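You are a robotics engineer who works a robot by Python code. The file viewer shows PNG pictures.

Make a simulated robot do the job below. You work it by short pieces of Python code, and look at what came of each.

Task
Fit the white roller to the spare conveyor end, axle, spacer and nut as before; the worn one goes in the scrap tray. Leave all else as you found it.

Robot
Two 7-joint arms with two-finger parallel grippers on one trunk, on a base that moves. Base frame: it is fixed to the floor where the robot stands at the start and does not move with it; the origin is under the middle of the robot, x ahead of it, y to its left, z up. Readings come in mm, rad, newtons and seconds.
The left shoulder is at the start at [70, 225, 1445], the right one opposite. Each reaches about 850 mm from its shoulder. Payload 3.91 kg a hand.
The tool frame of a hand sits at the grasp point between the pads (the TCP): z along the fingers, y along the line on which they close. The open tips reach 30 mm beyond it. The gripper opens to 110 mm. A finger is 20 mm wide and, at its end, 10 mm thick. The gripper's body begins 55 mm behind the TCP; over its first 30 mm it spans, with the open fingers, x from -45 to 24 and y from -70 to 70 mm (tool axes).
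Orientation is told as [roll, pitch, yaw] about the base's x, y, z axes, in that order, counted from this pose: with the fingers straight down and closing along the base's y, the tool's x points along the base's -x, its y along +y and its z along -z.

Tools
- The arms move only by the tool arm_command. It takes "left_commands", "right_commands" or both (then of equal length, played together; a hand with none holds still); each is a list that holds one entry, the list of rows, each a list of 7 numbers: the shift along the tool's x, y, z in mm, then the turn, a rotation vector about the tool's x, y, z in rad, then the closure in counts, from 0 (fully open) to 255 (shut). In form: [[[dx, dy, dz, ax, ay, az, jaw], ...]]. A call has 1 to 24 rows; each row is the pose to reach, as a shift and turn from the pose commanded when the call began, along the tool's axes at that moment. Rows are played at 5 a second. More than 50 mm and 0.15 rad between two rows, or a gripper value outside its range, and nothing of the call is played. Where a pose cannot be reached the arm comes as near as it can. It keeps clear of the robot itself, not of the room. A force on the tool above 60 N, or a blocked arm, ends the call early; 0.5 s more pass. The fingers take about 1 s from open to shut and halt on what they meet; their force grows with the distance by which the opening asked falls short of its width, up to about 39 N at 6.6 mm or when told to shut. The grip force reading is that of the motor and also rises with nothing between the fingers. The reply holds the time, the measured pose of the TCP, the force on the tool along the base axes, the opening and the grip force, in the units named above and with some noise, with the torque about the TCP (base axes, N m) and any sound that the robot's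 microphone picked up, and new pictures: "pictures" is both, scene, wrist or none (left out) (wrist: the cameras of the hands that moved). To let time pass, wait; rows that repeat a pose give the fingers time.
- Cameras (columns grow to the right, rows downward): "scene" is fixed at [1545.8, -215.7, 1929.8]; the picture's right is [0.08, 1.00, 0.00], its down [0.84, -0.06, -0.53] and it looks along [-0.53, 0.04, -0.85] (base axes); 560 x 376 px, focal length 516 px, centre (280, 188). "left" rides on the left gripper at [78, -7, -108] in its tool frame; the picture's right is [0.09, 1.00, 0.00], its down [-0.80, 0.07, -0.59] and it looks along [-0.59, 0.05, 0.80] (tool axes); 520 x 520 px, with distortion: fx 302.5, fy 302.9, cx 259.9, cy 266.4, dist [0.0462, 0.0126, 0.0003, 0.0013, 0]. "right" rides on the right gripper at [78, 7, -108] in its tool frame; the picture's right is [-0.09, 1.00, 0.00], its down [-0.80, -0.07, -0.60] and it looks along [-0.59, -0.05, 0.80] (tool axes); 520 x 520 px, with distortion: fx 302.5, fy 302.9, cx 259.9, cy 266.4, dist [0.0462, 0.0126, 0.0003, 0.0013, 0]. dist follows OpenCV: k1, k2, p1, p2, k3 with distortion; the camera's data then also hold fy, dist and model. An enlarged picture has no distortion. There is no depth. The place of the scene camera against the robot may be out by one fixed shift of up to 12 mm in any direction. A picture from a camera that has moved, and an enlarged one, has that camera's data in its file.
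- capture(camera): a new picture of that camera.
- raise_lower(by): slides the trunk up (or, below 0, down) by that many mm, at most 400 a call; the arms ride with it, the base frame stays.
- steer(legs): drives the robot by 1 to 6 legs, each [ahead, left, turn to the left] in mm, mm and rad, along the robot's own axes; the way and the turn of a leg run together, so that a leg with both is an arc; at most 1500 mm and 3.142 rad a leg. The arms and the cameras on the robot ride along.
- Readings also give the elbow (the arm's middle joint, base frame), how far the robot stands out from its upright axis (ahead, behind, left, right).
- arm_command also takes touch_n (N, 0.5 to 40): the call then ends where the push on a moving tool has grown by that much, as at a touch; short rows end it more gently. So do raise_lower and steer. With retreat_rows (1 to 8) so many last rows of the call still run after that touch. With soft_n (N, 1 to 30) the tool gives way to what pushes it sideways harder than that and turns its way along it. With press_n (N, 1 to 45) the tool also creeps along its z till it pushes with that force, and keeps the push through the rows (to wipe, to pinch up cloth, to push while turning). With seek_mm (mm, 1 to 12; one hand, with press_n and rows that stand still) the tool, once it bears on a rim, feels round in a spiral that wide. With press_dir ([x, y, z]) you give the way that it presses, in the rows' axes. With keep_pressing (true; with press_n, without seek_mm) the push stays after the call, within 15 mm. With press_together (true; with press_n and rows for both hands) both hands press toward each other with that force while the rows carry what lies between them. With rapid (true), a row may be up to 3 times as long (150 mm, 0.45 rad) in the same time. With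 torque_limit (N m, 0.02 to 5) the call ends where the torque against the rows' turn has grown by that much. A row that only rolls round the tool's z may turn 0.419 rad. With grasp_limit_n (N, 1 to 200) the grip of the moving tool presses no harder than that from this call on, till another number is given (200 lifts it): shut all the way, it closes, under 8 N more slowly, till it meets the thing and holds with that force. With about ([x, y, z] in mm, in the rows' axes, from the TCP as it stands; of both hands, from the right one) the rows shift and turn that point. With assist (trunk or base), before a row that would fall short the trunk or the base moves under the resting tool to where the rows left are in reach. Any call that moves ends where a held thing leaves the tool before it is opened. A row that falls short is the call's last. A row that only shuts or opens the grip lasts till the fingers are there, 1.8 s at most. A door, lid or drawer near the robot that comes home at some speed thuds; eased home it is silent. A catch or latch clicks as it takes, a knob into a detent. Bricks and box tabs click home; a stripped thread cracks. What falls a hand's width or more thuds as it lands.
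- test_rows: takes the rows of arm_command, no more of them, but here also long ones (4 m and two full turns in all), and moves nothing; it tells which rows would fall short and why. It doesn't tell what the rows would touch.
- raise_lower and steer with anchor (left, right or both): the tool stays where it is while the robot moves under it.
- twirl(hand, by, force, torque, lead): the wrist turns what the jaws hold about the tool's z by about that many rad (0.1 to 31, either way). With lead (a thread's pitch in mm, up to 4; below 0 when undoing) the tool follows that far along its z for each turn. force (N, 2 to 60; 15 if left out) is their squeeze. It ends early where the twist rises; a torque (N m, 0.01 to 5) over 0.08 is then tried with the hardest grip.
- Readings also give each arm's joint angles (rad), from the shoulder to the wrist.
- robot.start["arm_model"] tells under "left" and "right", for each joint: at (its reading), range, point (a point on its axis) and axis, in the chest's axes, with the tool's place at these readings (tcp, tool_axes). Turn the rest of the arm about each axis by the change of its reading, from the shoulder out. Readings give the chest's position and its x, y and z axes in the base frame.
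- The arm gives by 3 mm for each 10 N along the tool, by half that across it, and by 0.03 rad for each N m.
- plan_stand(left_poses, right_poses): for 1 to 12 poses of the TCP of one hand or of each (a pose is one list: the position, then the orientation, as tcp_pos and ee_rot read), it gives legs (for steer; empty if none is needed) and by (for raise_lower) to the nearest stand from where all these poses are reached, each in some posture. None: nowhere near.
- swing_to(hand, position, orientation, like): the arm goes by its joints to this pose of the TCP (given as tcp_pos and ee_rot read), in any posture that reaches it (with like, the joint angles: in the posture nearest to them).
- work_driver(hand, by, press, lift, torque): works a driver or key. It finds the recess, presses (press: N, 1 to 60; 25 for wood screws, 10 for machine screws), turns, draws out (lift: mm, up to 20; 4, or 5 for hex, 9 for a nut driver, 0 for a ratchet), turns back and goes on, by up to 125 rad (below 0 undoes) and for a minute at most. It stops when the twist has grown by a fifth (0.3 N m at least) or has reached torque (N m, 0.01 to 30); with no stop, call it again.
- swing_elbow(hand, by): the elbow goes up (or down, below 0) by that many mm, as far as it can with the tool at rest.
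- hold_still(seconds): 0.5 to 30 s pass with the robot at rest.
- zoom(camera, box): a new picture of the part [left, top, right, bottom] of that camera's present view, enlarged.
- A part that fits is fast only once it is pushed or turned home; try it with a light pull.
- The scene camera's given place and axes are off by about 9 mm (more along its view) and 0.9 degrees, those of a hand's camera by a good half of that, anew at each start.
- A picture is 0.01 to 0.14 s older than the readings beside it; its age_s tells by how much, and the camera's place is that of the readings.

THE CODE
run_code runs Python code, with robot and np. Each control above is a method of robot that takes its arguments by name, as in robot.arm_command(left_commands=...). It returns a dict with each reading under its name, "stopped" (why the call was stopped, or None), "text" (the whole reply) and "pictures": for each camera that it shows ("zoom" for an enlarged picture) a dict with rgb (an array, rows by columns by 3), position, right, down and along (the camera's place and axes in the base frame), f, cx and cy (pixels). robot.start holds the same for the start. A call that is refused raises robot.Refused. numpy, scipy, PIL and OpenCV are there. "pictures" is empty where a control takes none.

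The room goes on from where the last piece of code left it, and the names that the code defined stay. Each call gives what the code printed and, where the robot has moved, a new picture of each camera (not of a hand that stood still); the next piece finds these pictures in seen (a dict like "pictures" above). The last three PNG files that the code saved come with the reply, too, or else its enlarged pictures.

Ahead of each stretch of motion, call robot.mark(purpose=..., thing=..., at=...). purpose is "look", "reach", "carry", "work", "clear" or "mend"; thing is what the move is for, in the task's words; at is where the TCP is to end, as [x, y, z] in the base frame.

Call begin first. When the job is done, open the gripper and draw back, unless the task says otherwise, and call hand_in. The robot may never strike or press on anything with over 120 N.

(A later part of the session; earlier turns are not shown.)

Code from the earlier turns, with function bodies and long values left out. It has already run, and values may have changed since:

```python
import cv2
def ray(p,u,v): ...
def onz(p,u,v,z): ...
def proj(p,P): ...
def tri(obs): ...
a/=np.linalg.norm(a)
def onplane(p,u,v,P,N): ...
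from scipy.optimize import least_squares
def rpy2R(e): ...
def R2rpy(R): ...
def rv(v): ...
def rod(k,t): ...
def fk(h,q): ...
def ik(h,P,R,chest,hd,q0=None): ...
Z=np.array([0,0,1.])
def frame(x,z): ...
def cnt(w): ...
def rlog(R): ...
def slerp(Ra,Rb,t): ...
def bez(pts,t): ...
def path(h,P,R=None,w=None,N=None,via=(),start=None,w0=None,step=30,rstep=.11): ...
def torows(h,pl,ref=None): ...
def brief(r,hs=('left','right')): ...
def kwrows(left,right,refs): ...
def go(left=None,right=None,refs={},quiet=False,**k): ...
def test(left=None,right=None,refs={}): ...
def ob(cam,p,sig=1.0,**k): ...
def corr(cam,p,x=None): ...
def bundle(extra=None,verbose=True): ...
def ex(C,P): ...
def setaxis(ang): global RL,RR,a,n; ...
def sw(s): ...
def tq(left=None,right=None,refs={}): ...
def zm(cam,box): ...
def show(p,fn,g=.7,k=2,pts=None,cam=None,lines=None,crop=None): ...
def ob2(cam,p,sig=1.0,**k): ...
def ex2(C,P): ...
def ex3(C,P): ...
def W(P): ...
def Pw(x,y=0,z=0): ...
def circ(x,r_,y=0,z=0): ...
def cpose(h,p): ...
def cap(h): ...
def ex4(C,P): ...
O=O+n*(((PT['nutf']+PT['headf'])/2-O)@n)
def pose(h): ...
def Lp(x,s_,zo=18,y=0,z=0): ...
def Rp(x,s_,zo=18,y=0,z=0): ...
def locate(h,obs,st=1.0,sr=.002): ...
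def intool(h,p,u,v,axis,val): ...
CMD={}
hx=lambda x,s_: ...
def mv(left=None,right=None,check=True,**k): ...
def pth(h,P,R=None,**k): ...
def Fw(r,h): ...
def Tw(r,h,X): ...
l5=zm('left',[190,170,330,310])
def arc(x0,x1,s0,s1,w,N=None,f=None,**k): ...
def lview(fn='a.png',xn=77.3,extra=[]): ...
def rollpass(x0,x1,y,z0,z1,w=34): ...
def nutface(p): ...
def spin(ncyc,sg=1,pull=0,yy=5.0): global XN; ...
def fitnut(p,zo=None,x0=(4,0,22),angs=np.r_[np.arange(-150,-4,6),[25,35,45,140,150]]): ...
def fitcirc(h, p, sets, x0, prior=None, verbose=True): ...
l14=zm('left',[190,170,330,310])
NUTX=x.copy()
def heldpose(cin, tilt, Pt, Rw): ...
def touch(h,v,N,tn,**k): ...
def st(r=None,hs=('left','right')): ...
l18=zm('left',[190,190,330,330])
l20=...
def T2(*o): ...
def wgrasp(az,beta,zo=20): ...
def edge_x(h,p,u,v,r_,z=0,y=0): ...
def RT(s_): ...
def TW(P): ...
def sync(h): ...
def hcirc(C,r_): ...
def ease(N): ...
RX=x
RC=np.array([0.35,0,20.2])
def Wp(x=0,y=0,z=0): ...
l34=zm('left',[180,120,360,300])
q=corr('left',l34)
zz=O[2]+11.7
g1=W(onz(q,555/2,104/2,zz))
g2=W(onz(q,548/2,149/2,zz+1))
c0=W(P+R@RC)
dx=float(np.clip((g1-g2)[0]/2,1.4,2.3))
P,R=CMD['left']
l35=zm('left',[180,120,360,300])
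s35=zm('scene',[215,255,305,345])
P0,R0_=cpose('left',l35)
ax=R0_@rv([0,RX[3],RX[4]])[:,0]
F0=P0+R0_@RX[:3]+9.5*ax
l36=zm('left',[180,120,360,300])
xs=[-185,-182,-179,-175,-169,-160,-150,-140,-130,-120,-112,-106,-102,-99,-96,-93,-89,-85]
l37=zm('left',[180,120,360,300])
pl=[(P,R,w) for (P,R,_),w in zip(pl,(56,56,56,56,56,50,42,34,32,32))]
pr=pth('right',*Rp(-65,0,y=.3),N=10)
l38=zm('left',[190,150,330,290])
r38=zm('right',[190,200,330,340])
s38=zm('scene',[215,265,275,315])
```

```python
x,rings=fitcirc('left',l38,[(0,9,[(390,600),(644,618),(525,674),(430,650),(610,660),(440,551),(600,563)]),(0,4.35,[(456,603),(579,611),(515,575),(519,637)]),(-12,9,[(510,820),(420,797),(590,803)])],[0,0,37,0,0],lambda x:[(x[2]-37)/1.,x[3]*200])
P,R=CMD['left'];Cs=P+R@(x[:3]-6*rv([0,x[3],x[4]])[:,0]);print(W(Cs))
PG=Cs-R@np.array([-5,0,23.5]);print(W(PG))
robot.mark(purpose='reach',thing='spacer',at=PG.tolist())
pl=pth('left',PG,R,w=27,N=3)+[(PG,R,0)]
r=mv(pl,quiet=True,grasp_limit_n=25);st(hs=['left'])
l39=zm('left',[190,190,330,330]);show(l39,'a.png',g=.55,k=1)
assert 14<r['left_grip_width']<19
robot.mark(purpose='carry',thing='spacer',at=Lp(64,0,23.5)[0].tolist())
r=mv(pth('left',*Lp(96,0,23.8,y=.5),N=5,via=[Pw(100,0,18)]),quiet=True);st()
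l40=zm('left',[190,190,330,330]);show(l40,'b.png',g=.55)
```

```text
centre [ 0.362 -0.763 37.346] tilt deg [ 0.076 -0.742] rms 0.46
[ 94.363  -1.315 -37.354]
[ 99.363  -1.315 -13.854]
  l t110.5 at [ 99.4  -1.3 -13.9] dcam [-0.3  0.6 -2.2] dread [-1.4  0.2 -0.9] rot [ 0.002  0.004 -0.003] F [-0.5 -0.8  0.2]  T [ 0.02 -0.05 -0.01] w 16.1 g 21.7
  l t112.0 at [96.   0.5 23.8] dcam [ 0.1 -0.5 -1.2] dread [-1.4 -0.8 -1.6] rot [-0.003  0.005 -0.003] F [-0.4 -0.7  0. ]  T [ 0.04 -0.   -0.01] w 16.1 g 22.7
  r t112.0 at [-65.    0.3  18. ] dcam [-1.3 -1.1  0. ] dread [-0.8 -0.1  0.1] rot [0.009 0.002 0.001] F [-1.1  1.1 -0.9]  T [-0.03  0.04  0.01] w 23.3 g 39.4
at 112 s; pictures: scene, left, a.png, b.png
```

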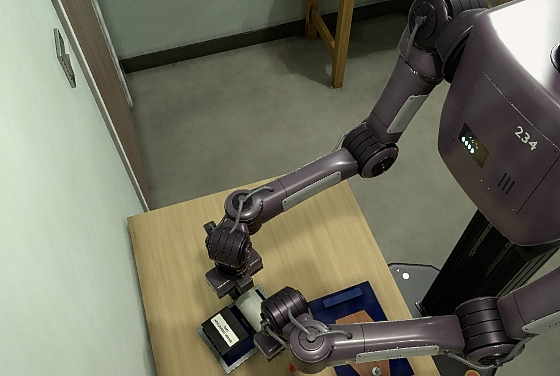

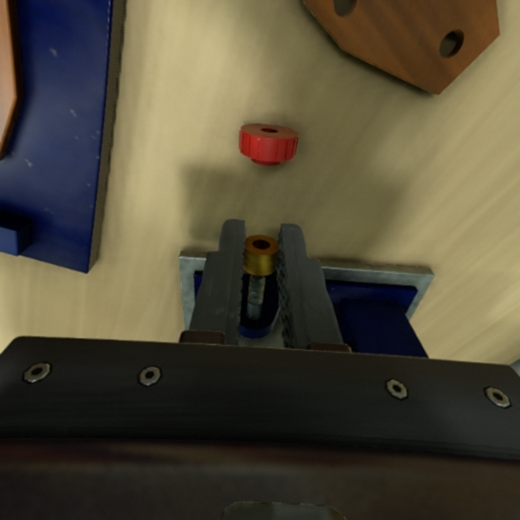

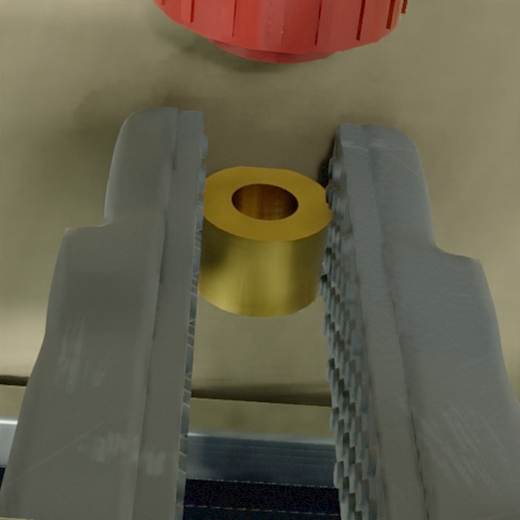

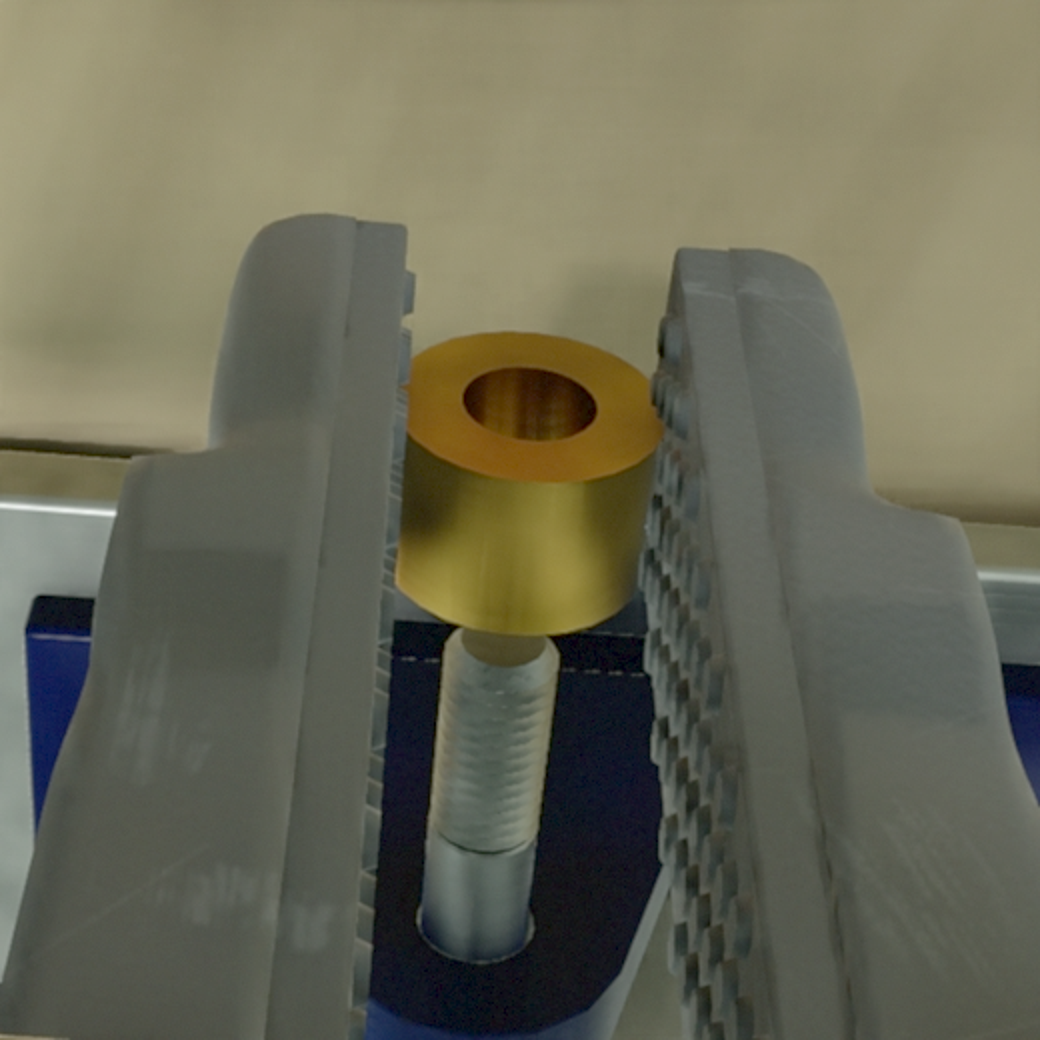

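```python
robot.mark(purpose='work',thing='spacer',at=Lp(63,0,23.6)[0].tolist())
pl=[(*Lp(x_,0,23.6,y=.5),0) for x_ in (93.5,91.5,89.5,87.5,85,81,76,71.5,68,65.5,64,63,62,61)]
r=mv(pl,quiet=True,touch_n=5);st()
l41=zm('left',[190,190,330,330]);show(l41,'b.png',g=.55)
```

```text
l t114.6 at [61.   0.5 23.6] dcam [ 9.2 -0.8 -0.7] dread [ 8.5 -0.8 -0.3] rot [ 0.001  0.006 -0.003] F [ 0.   0.2 -0.6]  T [-0.01 -0.02 -0.02] w 16.1 g 22.7
  r t114.6 at [-65.    0.3  18. ] dcam [-3.  -1.1  0.3] dread [-1.7 -0.4 -0.2] rot [ 0.009  0.003 -0.002] F [ 0.9  0.8 -0.7]  T [-0.    0.02  0.05] w 23.3 g 39.5
   >> stopped in row 11 (left hand): the force on the tool changed by as much as was asked; the commanded pose now lies on the row's line, as far along as the tool got
at 115 s; pictures: scene, left, b.png
```

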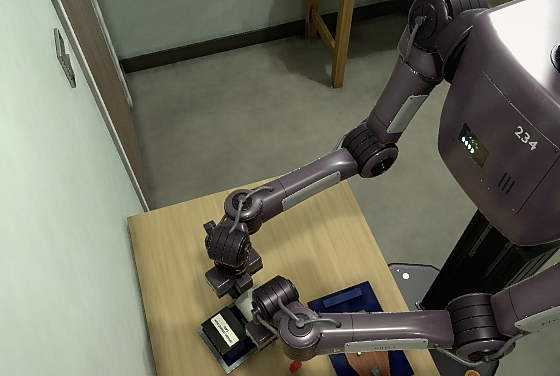

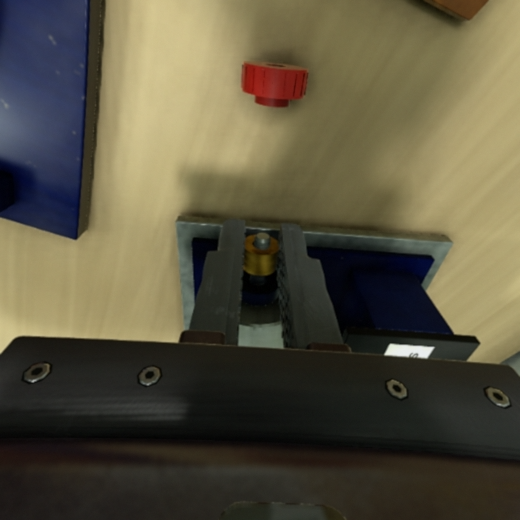

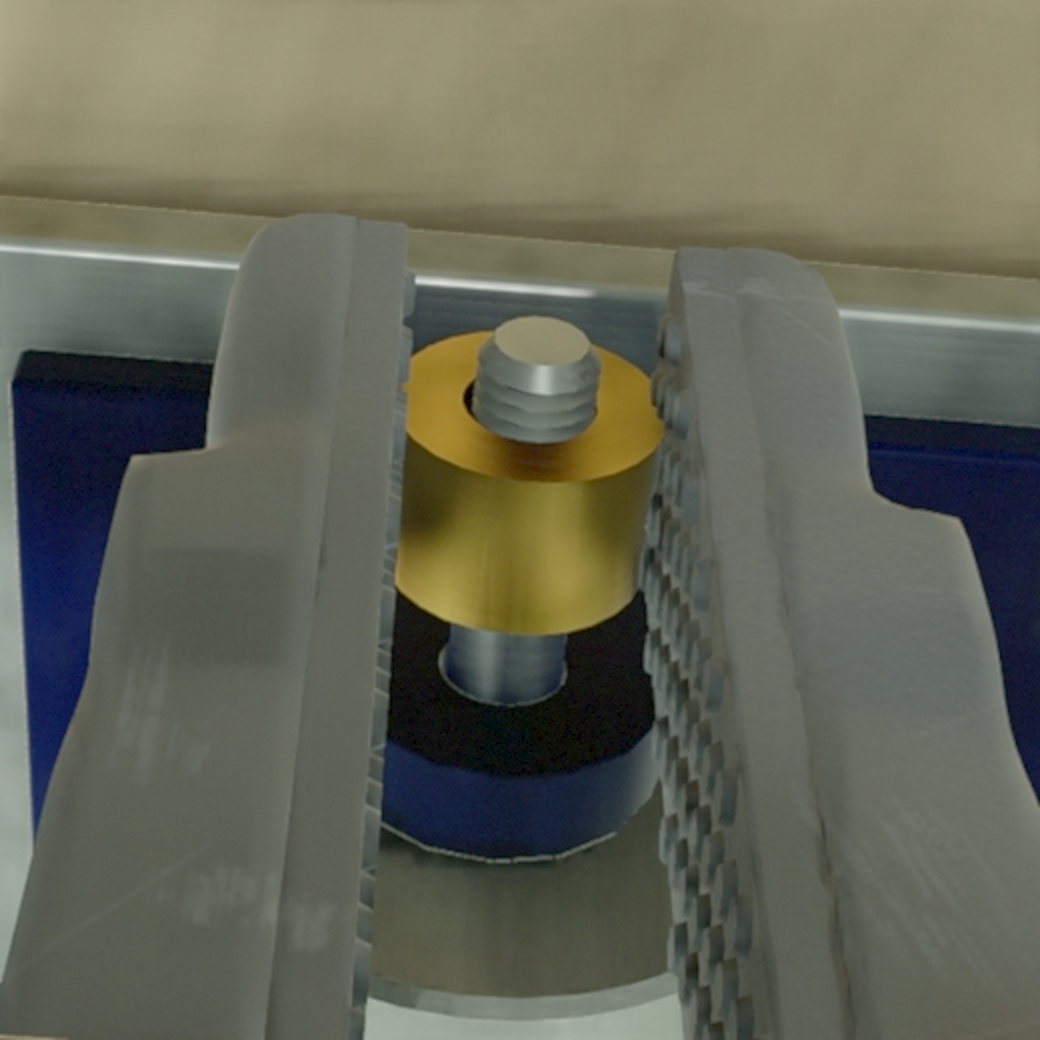

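```python
r41=zm('right',[190,200,330,340])
def shift(p,q,box):
    A=cv2.cvtColor(p['rgb'],cv2.COLOR_RGB2GRAY).astype('float32');B=cv2.cvtColor(q['rgb'],cv2.COLOR_RGB2GRAY).astype('float32')
    l,t,rr,b=box;T=A[t:b,l:rr];m=cv2.matchTemplate(B,T,cv2.TM_CCOEFF_NORMED);y,x=np.unravel_index(m.argmax(),m.shape);return x-l,y-t,m.max()
print(shift(r38,r41,(195,315,310,355)),shift(r38,r41,(190,70,290,210)))
CMD['left']=Lp(70.3,0,23.6,y=.5)
robot.mark(purpose='work',thing='spacer',at=Lp(63,0,23.6)[0].tolist())
pl=[(*Lp(x_,0,23.9,y=.1),0) for x_ in (70.3,69,67.5,66,64.5,63.5,62.5,61.5)]
r=mv(pl,quiet=True,touch_n=6);st()
l42=zm('left',[190,190,330,330]);show(l42,'b.png',g=.55)
r42=zm('right',[190,200,330,340]);print(shift(r38,r42,(195,315,310,355)),shift(r38,r42,(190,70,290,210)))
```

```text
(np.int64(1), np.int64(6), np.float32(0.8711621)) (np.int64(0), np.int64(0), np.float32(0.9868171))
  l t116.6 at [61.5  0.1 23.9] dcam [-0.2  0.4 -1.6] dread [-2.1 -0.8 -0.8] rot [-0.001  0.005 -0.002] F [ 0.8 -1.3  0. ]  T [ 0.02 -0.02 -0.02] w 16.1 g 22.3
  r t116.6 at [-65.    0.3  18. ] dcam [-3.2 -1.2  0.3] dread [-1.9 -0.4 -0.2] rot [ 0.009  0.003 -0.001] F [-0.1  0.1 -0.4]  T [ 0.02 -0.04  0.06] w 23.3 g 38.8
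(np.int64(0), np.int64(8), np.float32(0.78335494)) (np.int64(0), np.int64(0), np.float32(0.9861604))
at 117 s; pictures: scene, left, b.png
```

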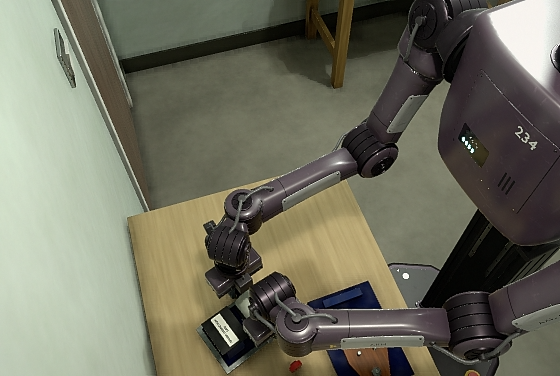

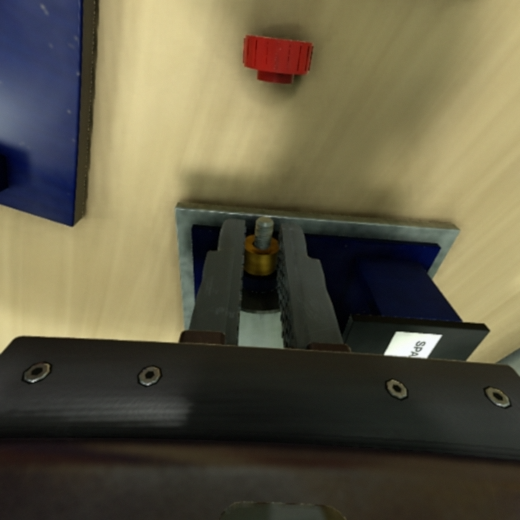

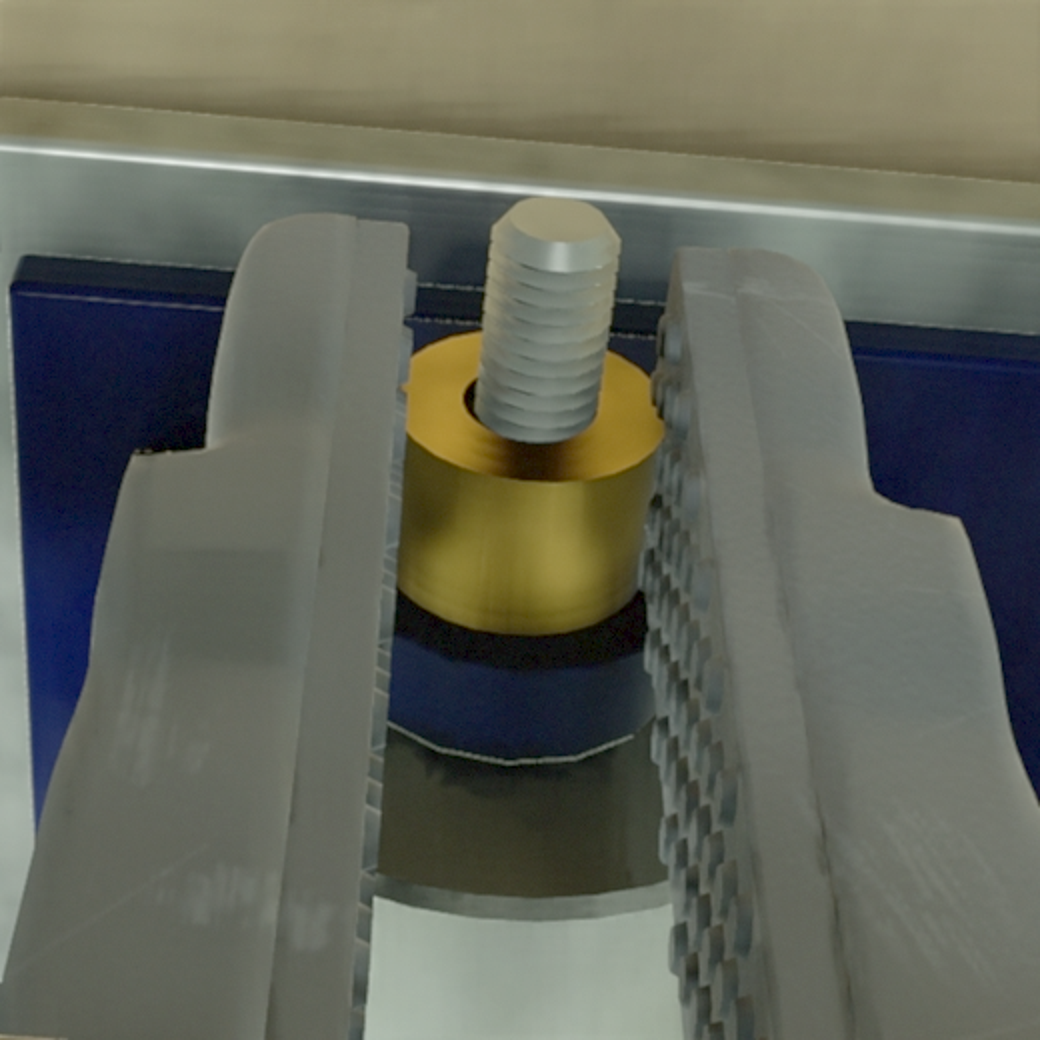

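```python
robot.mark(purpose='clear',thing='spacer',at=CMD['left'][0].tolist())
r=mv([(*CMD['left'],30)],quiet=True)
tp=Lp(134,0,0,y=.5)
robot.mark(purpose='reach',thing='nut',at=Lp(135,0,-13.5)[0].tolist())
pl=pth('left',*tp,N=7,via=[Pw(120,0,26)]);pl=[(P,R,w) for (P,R,_),w in zip(pl,(34,38,41,41,41,41,41))]
pr=pth('right',*Rp(-63.6,0,y=.3),N=7)
r=mv(pl,pr,quiet=True);st()
l43=zm('left',[190,170,330,310]);show(l43,'a.png',g=.55)
r43=zm('right',[190,200,330,340]);print(shift(r38,r43,(195,315,310,355)),shift(r38,r43,(190,70,290,210)))
print(fitnut(l43,None,(5,0,32),angs=np.r_[-175,-165,-150,-30,-15,-5,np.arange(20,161,10)]))
```

```text
l t119.0 at [134.    0.5   0. ] dcam [ 0.2 -1.  -1.8] dread [ 0.2 -0.5 -2.5] rot [ 0.002  0.004 -0.002] F [0.  0.2 0.6]  T [-0.04 -0.02  0.  ] w 41.0 g 0.1
  r t119.0 at [-63.6   0.3  18. ] dcam [-3.1 -0.5  0.5] dread [-2.4 -0.9 -0.5] rot [ 0.008  0.001 -0.002] F [-0.1  0.3  0.3]  T [-0.01 -0.03  0.03] w 23.3 g 39.3
(np.int64(-1), np.int64(0), np.float32(0.92030764)) (np.int64(0), np.int64(0), np.float32(0.9908465))
(array([ 6.89, -0.28, 33.07]), 1.09)
at 119 s; pictures: scene, left, a.png
```

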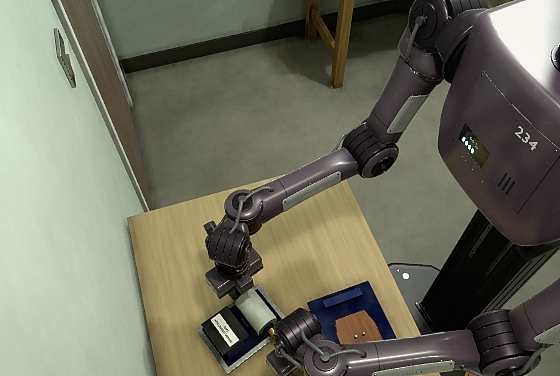

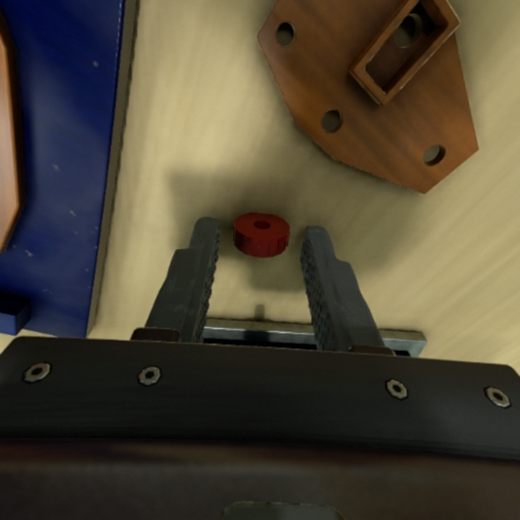

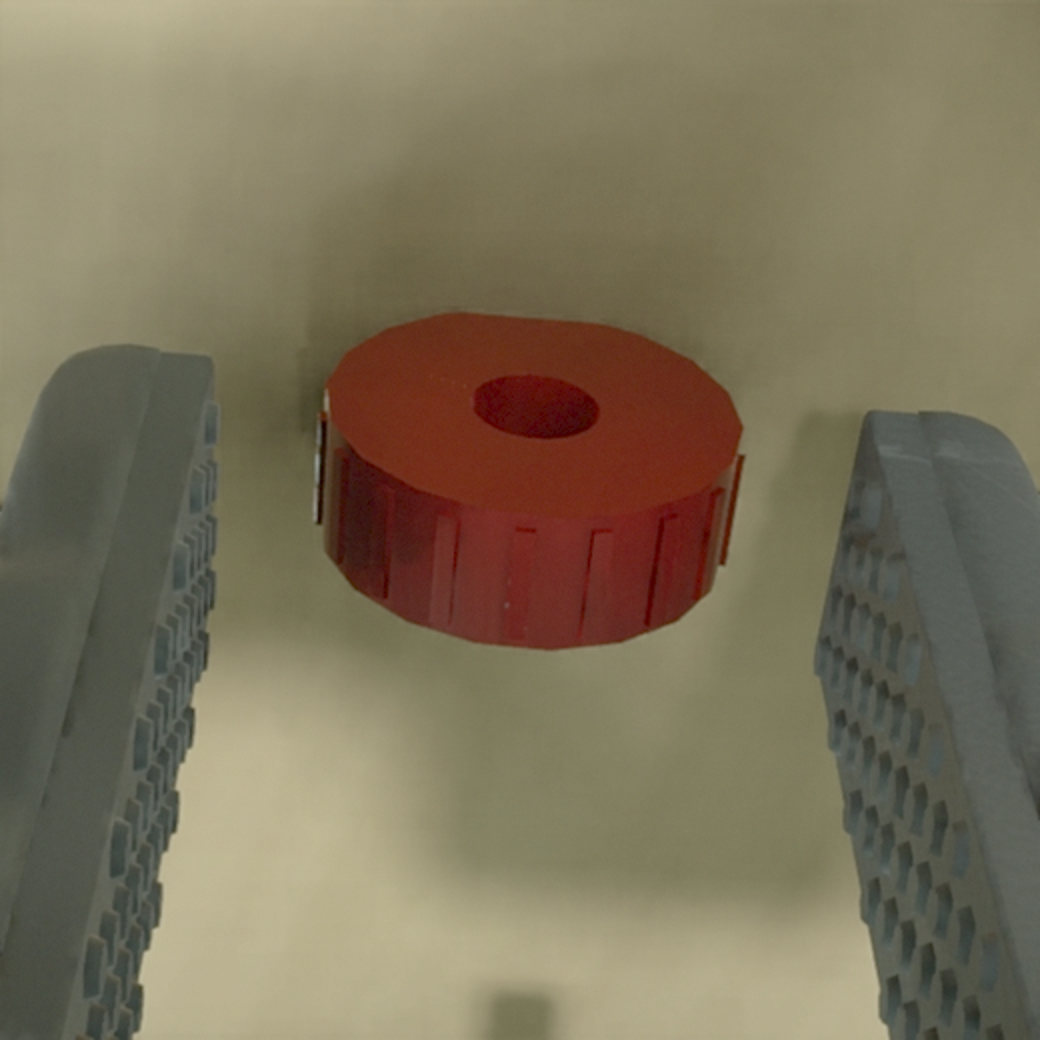

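```python
tp=Lp(136.3,0,-12.3,y=.8)
robot.mark(purpose='reach',thing='nut',at=tp[0].tolist())
r=mv(pth('left',*tp,w=35,N=3)+[(*tp,0)],quiet=True);st(hs=['left'])
l44=zm('left',[190,190,330,330]);show(l44,'a.png',g=.55,k=1)
assert 23<r['left_grip_width']<28
robot.mark(purpose='carry',thing='nut',at=Lp(78,0,20.6)[0].tolist())
r=mv(pth('left',*Lp(96,0,20.6,y=.2),N=6,via=[Pw(130,.5,20)]),quiet=True);st()
l45=zm('left',[190,190,330,330]);show(l45,'b.png',g=.55)
```

```text
l t120.6 at [136.3   0.8 -12.3] dcam [ 0.3 -0.7 -0.8] dread [-1.6 -1.7 -1.2] rot [ 0.001  0.004 -0.002] F [ 0.1 -0.3  0.7]  T [ 0.01 -0.03 -0.01] w 25.2 g 23.1
  l t122.1 at [96.   0.2 20.6] dcam [-0.5 -1.2 -2.8] dread [-1.8 -1.3 -2.4] rot [-0.001  0.003 -0.002] F [-0.6 -0.2 -0.1]  T [ 0.01 -0.02 -0.02] w 25.2 g 23.0
  r t122.1 at [-63.6   0.3  18. ] dcam [-3.2 -0.5  0.4] dread [-2.4 -1.  -0.5] rot [ 0.008 -0.    -0.001] F [-0.4  0.1 -0.1]  T [ 0.04 -0.02  0.04] w 23.3 g 39.1
at 122 s; pictures: scene, left, a.png, b.png
```

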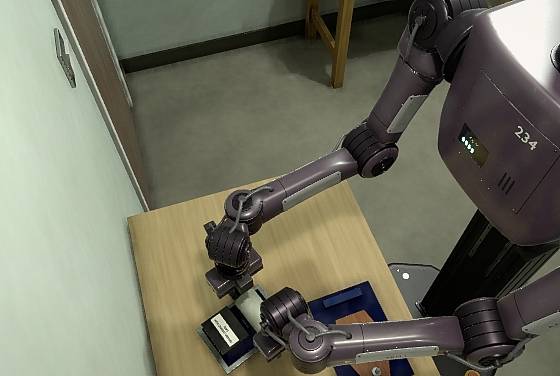

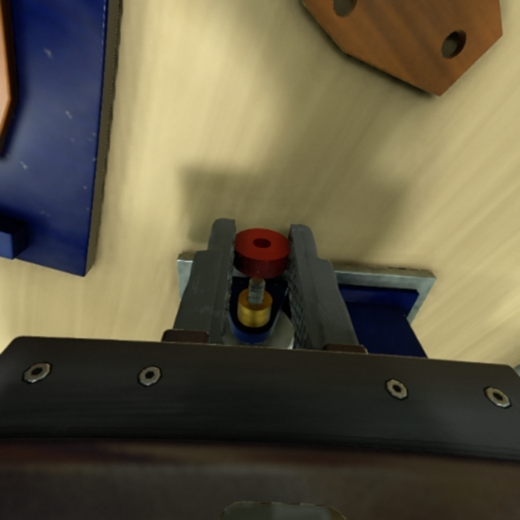

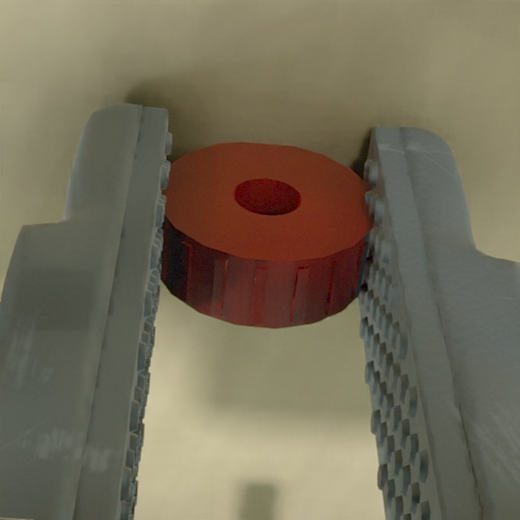

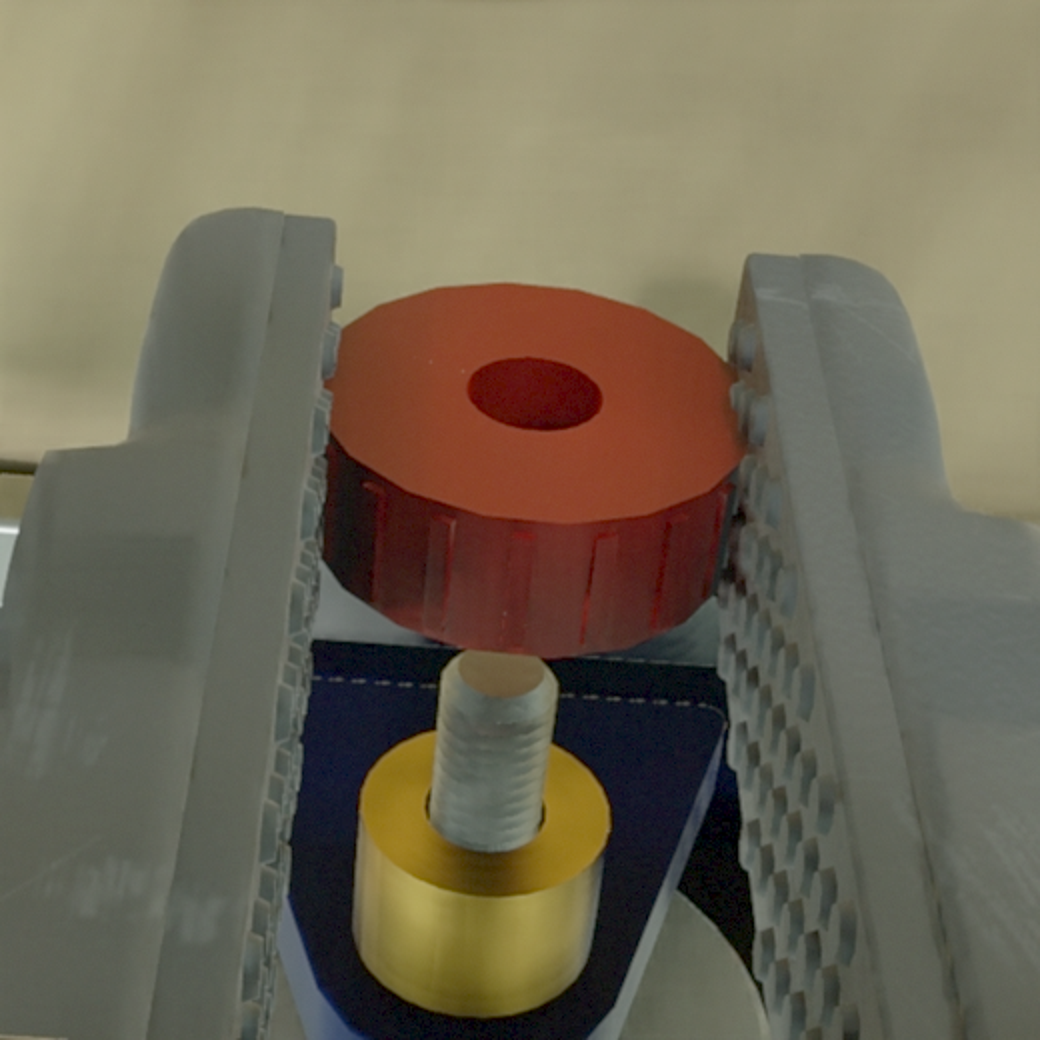

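```python
l45s=zm('left',[225,270,290,335]);l45n=zm('left',[225,215,300,290])
def refine(h,p,rings,x0,prior=None,it=3,wd=4):
    # rings: (offset,radius,angle ranges deg; 270 = nearest to the hand); edge search along normals
    P0,R0_=cpose(h,p);q=corr(h,p);im=cv2.GaussianBlur(p['rgb'].astype('float32'),(0,0),1.2);x=np.array(x0,float)
    from scipy.ndimage import map_coordinates as mc
    def pts(x,dt=0): return proj(q,P0+(np.concatenate([np.c_[0*th+o,r_*np.cos(th+dt),r_*np.sin(th+dt)] for o,r_,A in rings for th in [np.radians(A)]])@rv([0,x[3],x[4]]).T+x[:3])@R0_.T)
    for k in range(it):
        c=pts(x);t=pts(x,.01)-c;t/=np.linalg.norm(t,axis=1)[:,None];nn=np.c_[-t[:,1],t[:,0]];ss=np.arange(-wd,wd+.01,.25)
        S=c[:,None]+ss[None,:,None]*nn[:,None];v=np.stack([mc(im[...,j],[S[...,1],S[...,0]],order=3) for j in range(3)],-1);g=np.linalg.norm(np.gradient(v,axis=1),axis=-1)
        e=c+ss[g.argmax(1)][:,None]*nn
        s=least_squares(lambda x:np.r_[((pts(x)-e)*nn).sum(1),prior(x) if prior else []],x,loss='soft_l1',f_scale=.5,x_scale=[1,1,1,.05,.05]);x=s.x
    print(x[:3],np.degrees(x[3:]),np.std(s.fun).round(2));return x
NR=[(0,13.9,np.r_[30:151:5,215:326:5]),(0,4.2,np.r_[0:360:15]),(-10,13.9,np.r_[215:326:5])]
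SR=[(0,9,np.r_[-30:50:5,130:330:5]),(-12,9,np.r_[205:336:4])]
fix=lambda x:[x[3]*3000,x[4]*3000]
print('nut l14');refine('left',l14,NR,NUTX);print('nut l5');refine('left',l5,NR,[5.5,0,18,0,0],wd=6);print('nut now');xn=refine('left',l45,NR,[4.6,-.1,19.6,0,0],wd=6);refine('left',l45n,NR,xn)
print('spacer l18');refine('left',l18,SR,[0,-.15,23,0,0],fix);print('spacer l20');refine('left',l20,[(0,9,np.r_[30:151:5,210:331:5]),SR[1]],[.6,-.15,23,0,0],fix)
c=intool('left',l45,486,813,2,19.5);print('spacer now');xs_=refine('left',l45,SR,[*c,0,0],fix);refine('left',l45s,SR,xs_,fix)
print('tip',intool('left',l45,502,671,2,19.5))
```

```text
nut l14
[ 5.576 -0.233 19.382] [-1.936  0.149] 1.06
nut l5
[ 5.037 -0.215 19.276] [ 0.302 -0.146] 0.73
nut now
[ 4.317 -0.249 20.254] [ 0.077 -0.137] 0.61
[ 4.311 -0.246 20.256] [ 0.064 -0.146] 0.88
spacer l18
[-0.423 -0.126 23.668] [-0.001 -0.   ] 0.16
spacer l20
[-0.185 -0.233 24.291] [-0.002 -0.   ] 0.23
spacer now
[-30.644  -0.342  19.896] [-0.001 -0.   ] 0.52
[-31.093  -0.294  20.326] [-0.004 -0.001] 0.35
tip [-17.645  -0.292  19.5  ]
at 122 s; pictures: 413_zoom.png, 414_zoom.png
```

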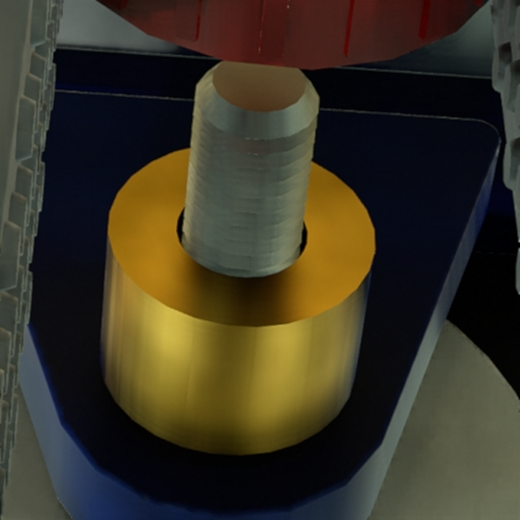

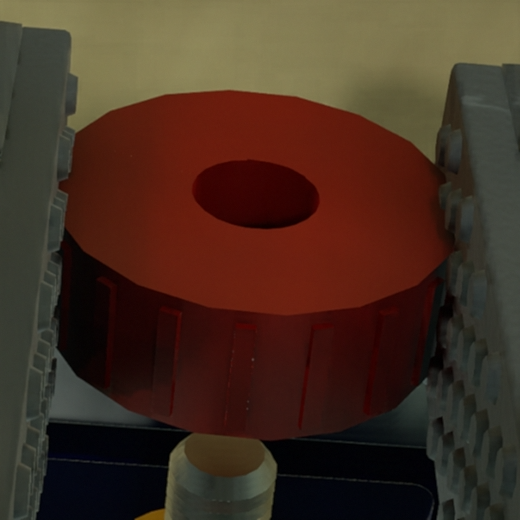

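```python
robot.mark(purpose='work',thing='nut',at=Lp(79,0,20.6)[0].tolist())
pl=[(*Lp(x_,0,20.6,y=.2),0) for x_ in (93,90,88.5,87,85.5,84,82.5,81,80,79,78,77,76)]
r=mv(pl,quiet=True,touch_n=4);st()
l46=zm('left',[190,190,330,330]);show(l46,'b.png',g=.55)
print(shift(l45,l46,(200,150,340,300)))
```

```text
l t124.9 at [76.   0.2 20.6] dcam [ 1.6 -1.  -0.3] dread [ 0.2  0.4 -0.6] rot [-0.003  0.004 -0.   ] F [ 1.  -1.1 -0.4]  T [0.04 0.01 0.02] w 25.2 g 22.3
  r t124.9 at [-63.6   0.3  18. ] dcam [-3.4 -0.4  0.4] dread [-2.7 -0.8 -0.5] rot [ 0.008  0.    -0.001] F [-1.6  0.2 -0.2]  T [ 0.01 -0.06  0.04] w 23.3 g 39.4
(np.int64(0), np.int64(0), np.float32(0.95936394))
at 125 s; pictures: scene, left, b.png
```

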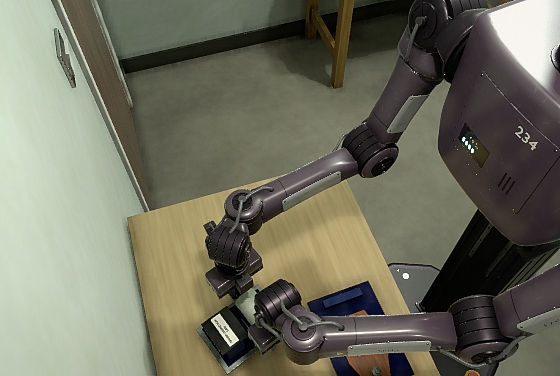

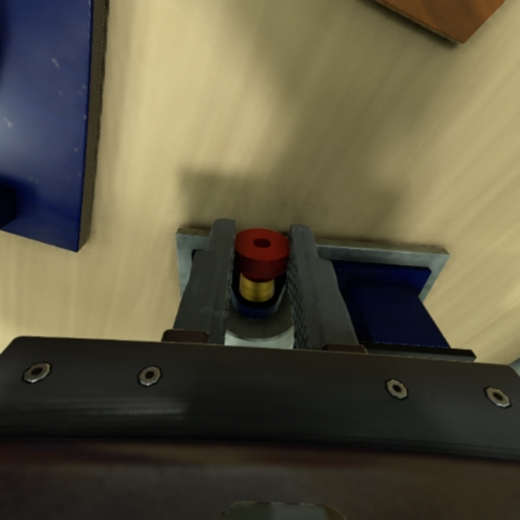

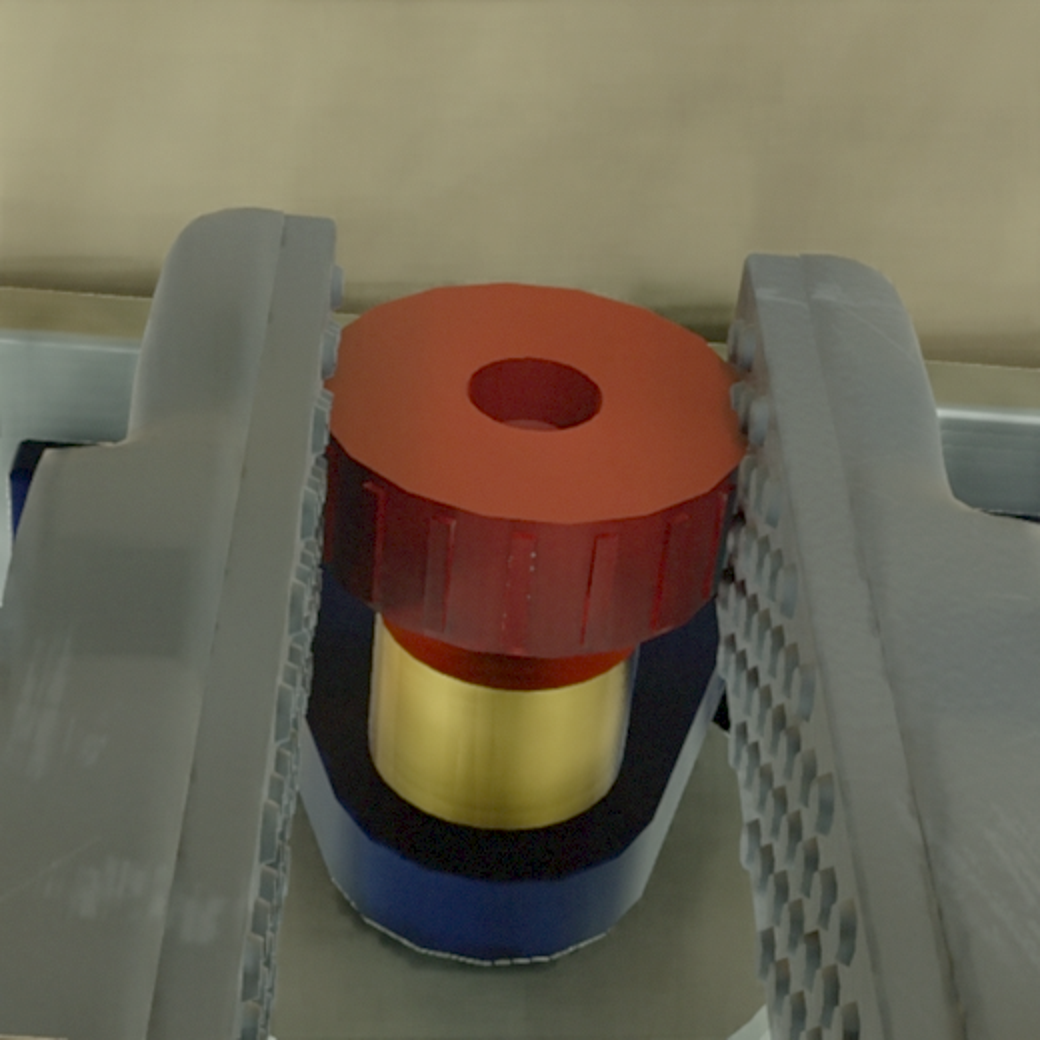

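```python
CMD['left']=Lp(76,0,19.5,y=.15)
robot.mark(purpose='work',thing='nut',at=Lp(72,55,19.5)[0].tolist())
pl=[(*Lp(75.3,0,19.5),0)]+arc(75.3,75.0,0,55,0,zo=19.5)
r=mv(pl,quiet=True);st()
l47=zm('left',[190,190,330,330]);show(l47,'a.png',g=.55)
r=mv([(*Lp(76.2,55,19.5),0),(*Lp(77.3,55,19.5),0)],quiet=True);st()
l48=zm('left',[190,190,330,330]);show(l48,'b.png',g=.55)
```

```text
l t127.3 at [75.  16.  11.2] dcam [ 1.  -0.5 -0.2] dread [1.8 0.2 0.2] rot [-0.003  0.005 -0.001] F [2.9 0.4 0.7]  T [-0.03 -0.01 -0.06] w 25.2 g 22.9
  r t127.3 at [-63.6   0.3  18. ] dcam [-3.2 -1.1 -0.1] dread [-2.9 -0.5 -0.1] rot [ 0.007  0.007 -0.002] F [-2.4 -0.1 -0.5]  T [0.05 0.01 0.05] w 23.3 g 38.2
  l t128.0 at [77.3 16.  11.2] dcam [0.5 0.1 0.2] dread [-0.6  0.8  1.2] rot [-0.003  0.003  0.002] F [ 0.6 -0.4  0. ]  T [-0.   -0.06 -0.02] w 25.2 g 22.6
  r t128.0 at [-63.6   0.3  18. ] dcam [-2.7 -1.3 -0.2] dread [-1.6 -1.  -0.1] rot [ 0.008  0.006 -0.002] F [-2.   0.2  0.3]  T [0.03 0.06 0.04] w 23.3 g 38.5
at 128 s; pictures: scene, left, a.png, b.png
```

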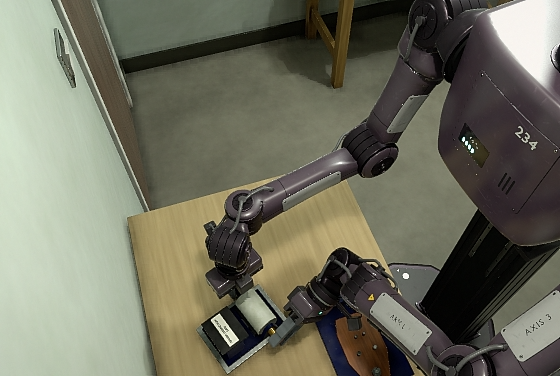

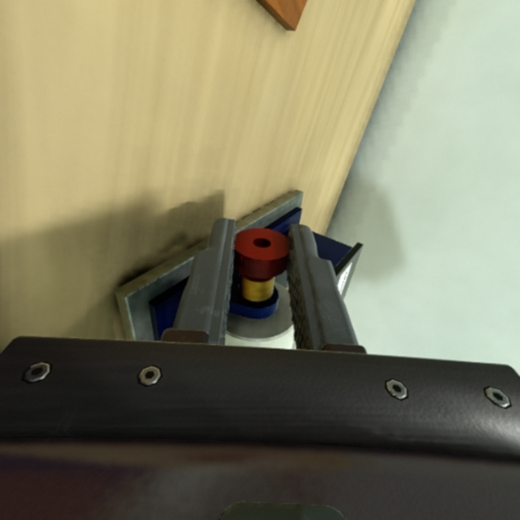

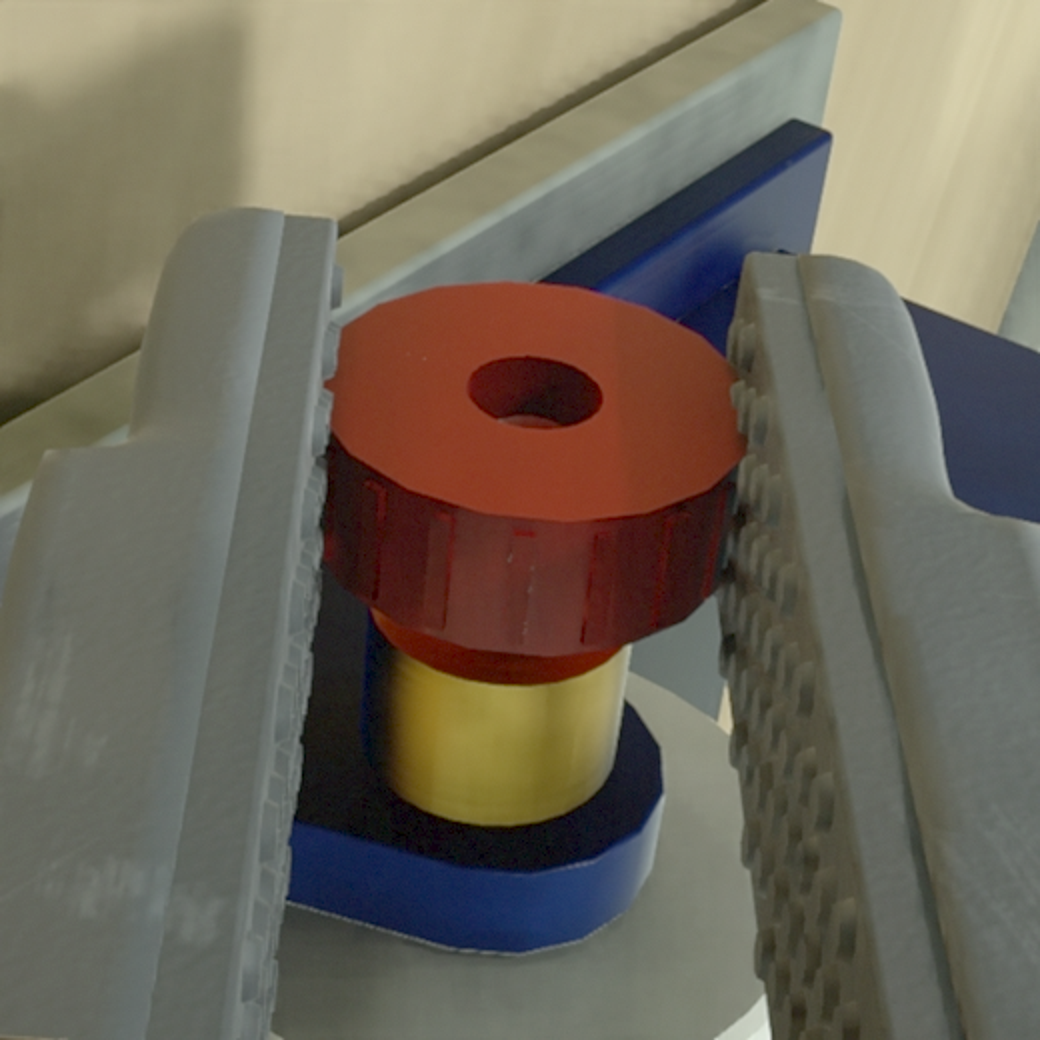

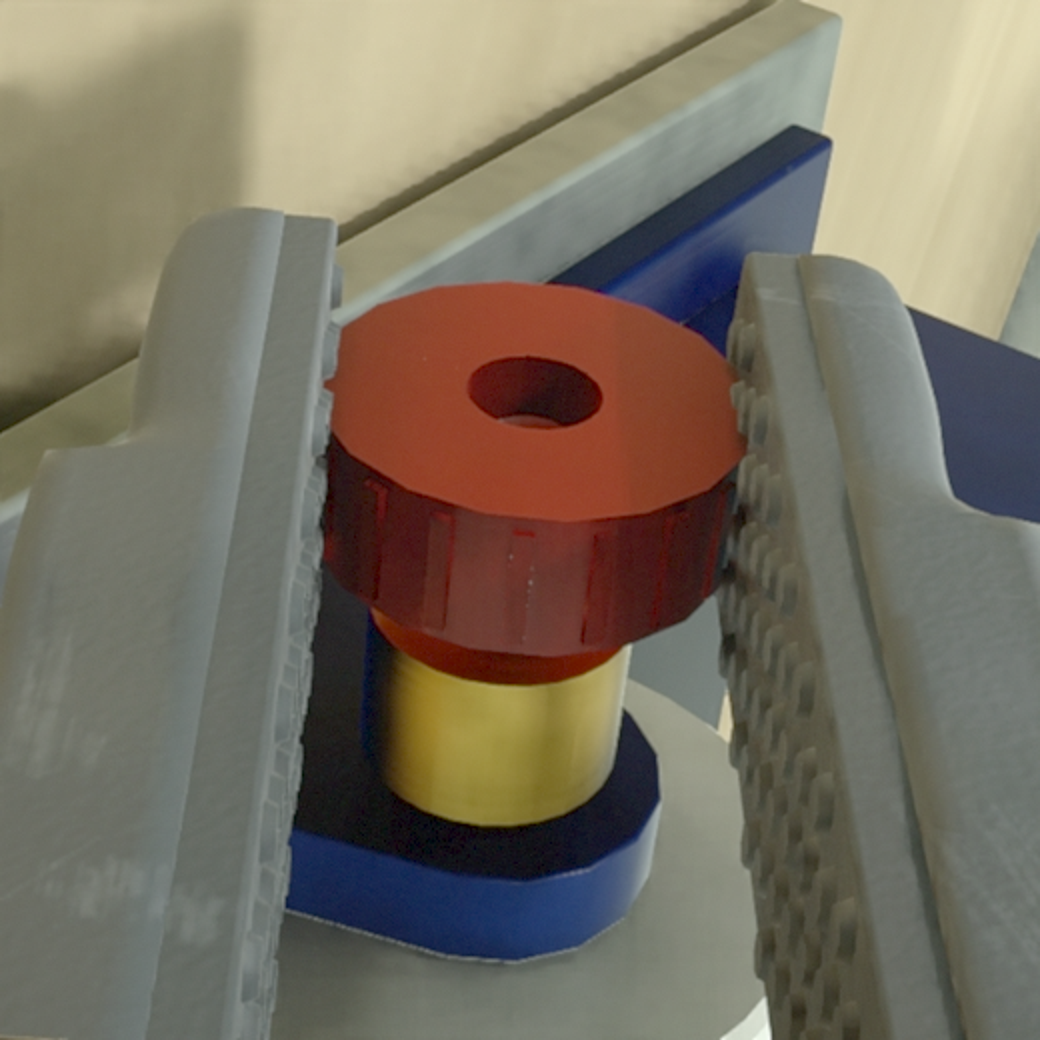

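```python
robot.mark(purpose='work',thing='nut',at=Lp(75,55,19.5)[0].tolist())
r=mv([(*CMD['left'],36)]+arc(77.3,76.5,55,-26,36,zo=19.5),quiet=True);st(hs=['left'])
l49=zm('left',[190,190,330,330]);refine('left',l49,NR,[4.6,-.1,19.6,0,0],wd=7);show(l49,'a.png',g=.55,k=1)
r=mv([(*CMD['left'],0)]+arc(75.4,75.0,-26,55,0,zo=19.5),quiet=True);st()
l50=zm('left',[190,190,330,330]);show(l50,'b.png',g=.55)
r=mv([(*Lp(77,55,19.5),0),(*Lp(79,55,19.5),0)],quiet=True);st()
l51=zm('left',[190,190,330,330]);show(l51,'c.png',g=.55)
```

```text
l t131.9 at [76.5 -8.5 17.5] dcam [-1.2 -0.7 -1. ] dread [-2.3 -1.7 -1.4] rot [-0.002  0.007 -0.009] F [ 0.3 -1.2 -0.8]  T [ 0.07 -0.    0.01] w 36.3 g 0.0
[ 5.989 -1.365 18.764] [-0.192 -0.438] 1.48
  l t135.6 at [75.  16.  11.2] dcam [ 1.6 -1.2 -0.8] dread [ 0.3 -1.1  0.2] rot [-0.001  0.005 -0.002] F [-0.6 -2.8 -0.4]  T [ 0.   -0.    0.03] w 25.8 g 21.9
  r t135.6 at [-63.6   0.3  18. ] dcam [-2.4 -0.4  0.3] dread [-1.4 -0.9 -0.3] rot [0.009 0.006 0.003] F [-0.5  0.7 -1.1]  T [-0.02  0.09  0.16] w 23.3 g 38.8
  l t136.2 at [79.  16.  11.2] dcam [-3.3 -1.6 -0.1] dread [-3.5 -1.1  0.5] rot [-0.002  0.007 -0.006] F [-7.  -3.8 -1. ]  T [-0.01 -0.09 -0.03] w 25.8 g 22.4
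  r t136.2 at [-63.6   0.3  18. ] dcam [-2.3 -0.4  0.3] dread [-1.4 -0.9 -0.3] rot [0.009 0.004 0.004] F [2.  1.9 1.1]  T [-0.06  0.11  0.18] w 23.3 g 38.8
at 136 s; pictures: scene, a.png, b.png, c.png
```

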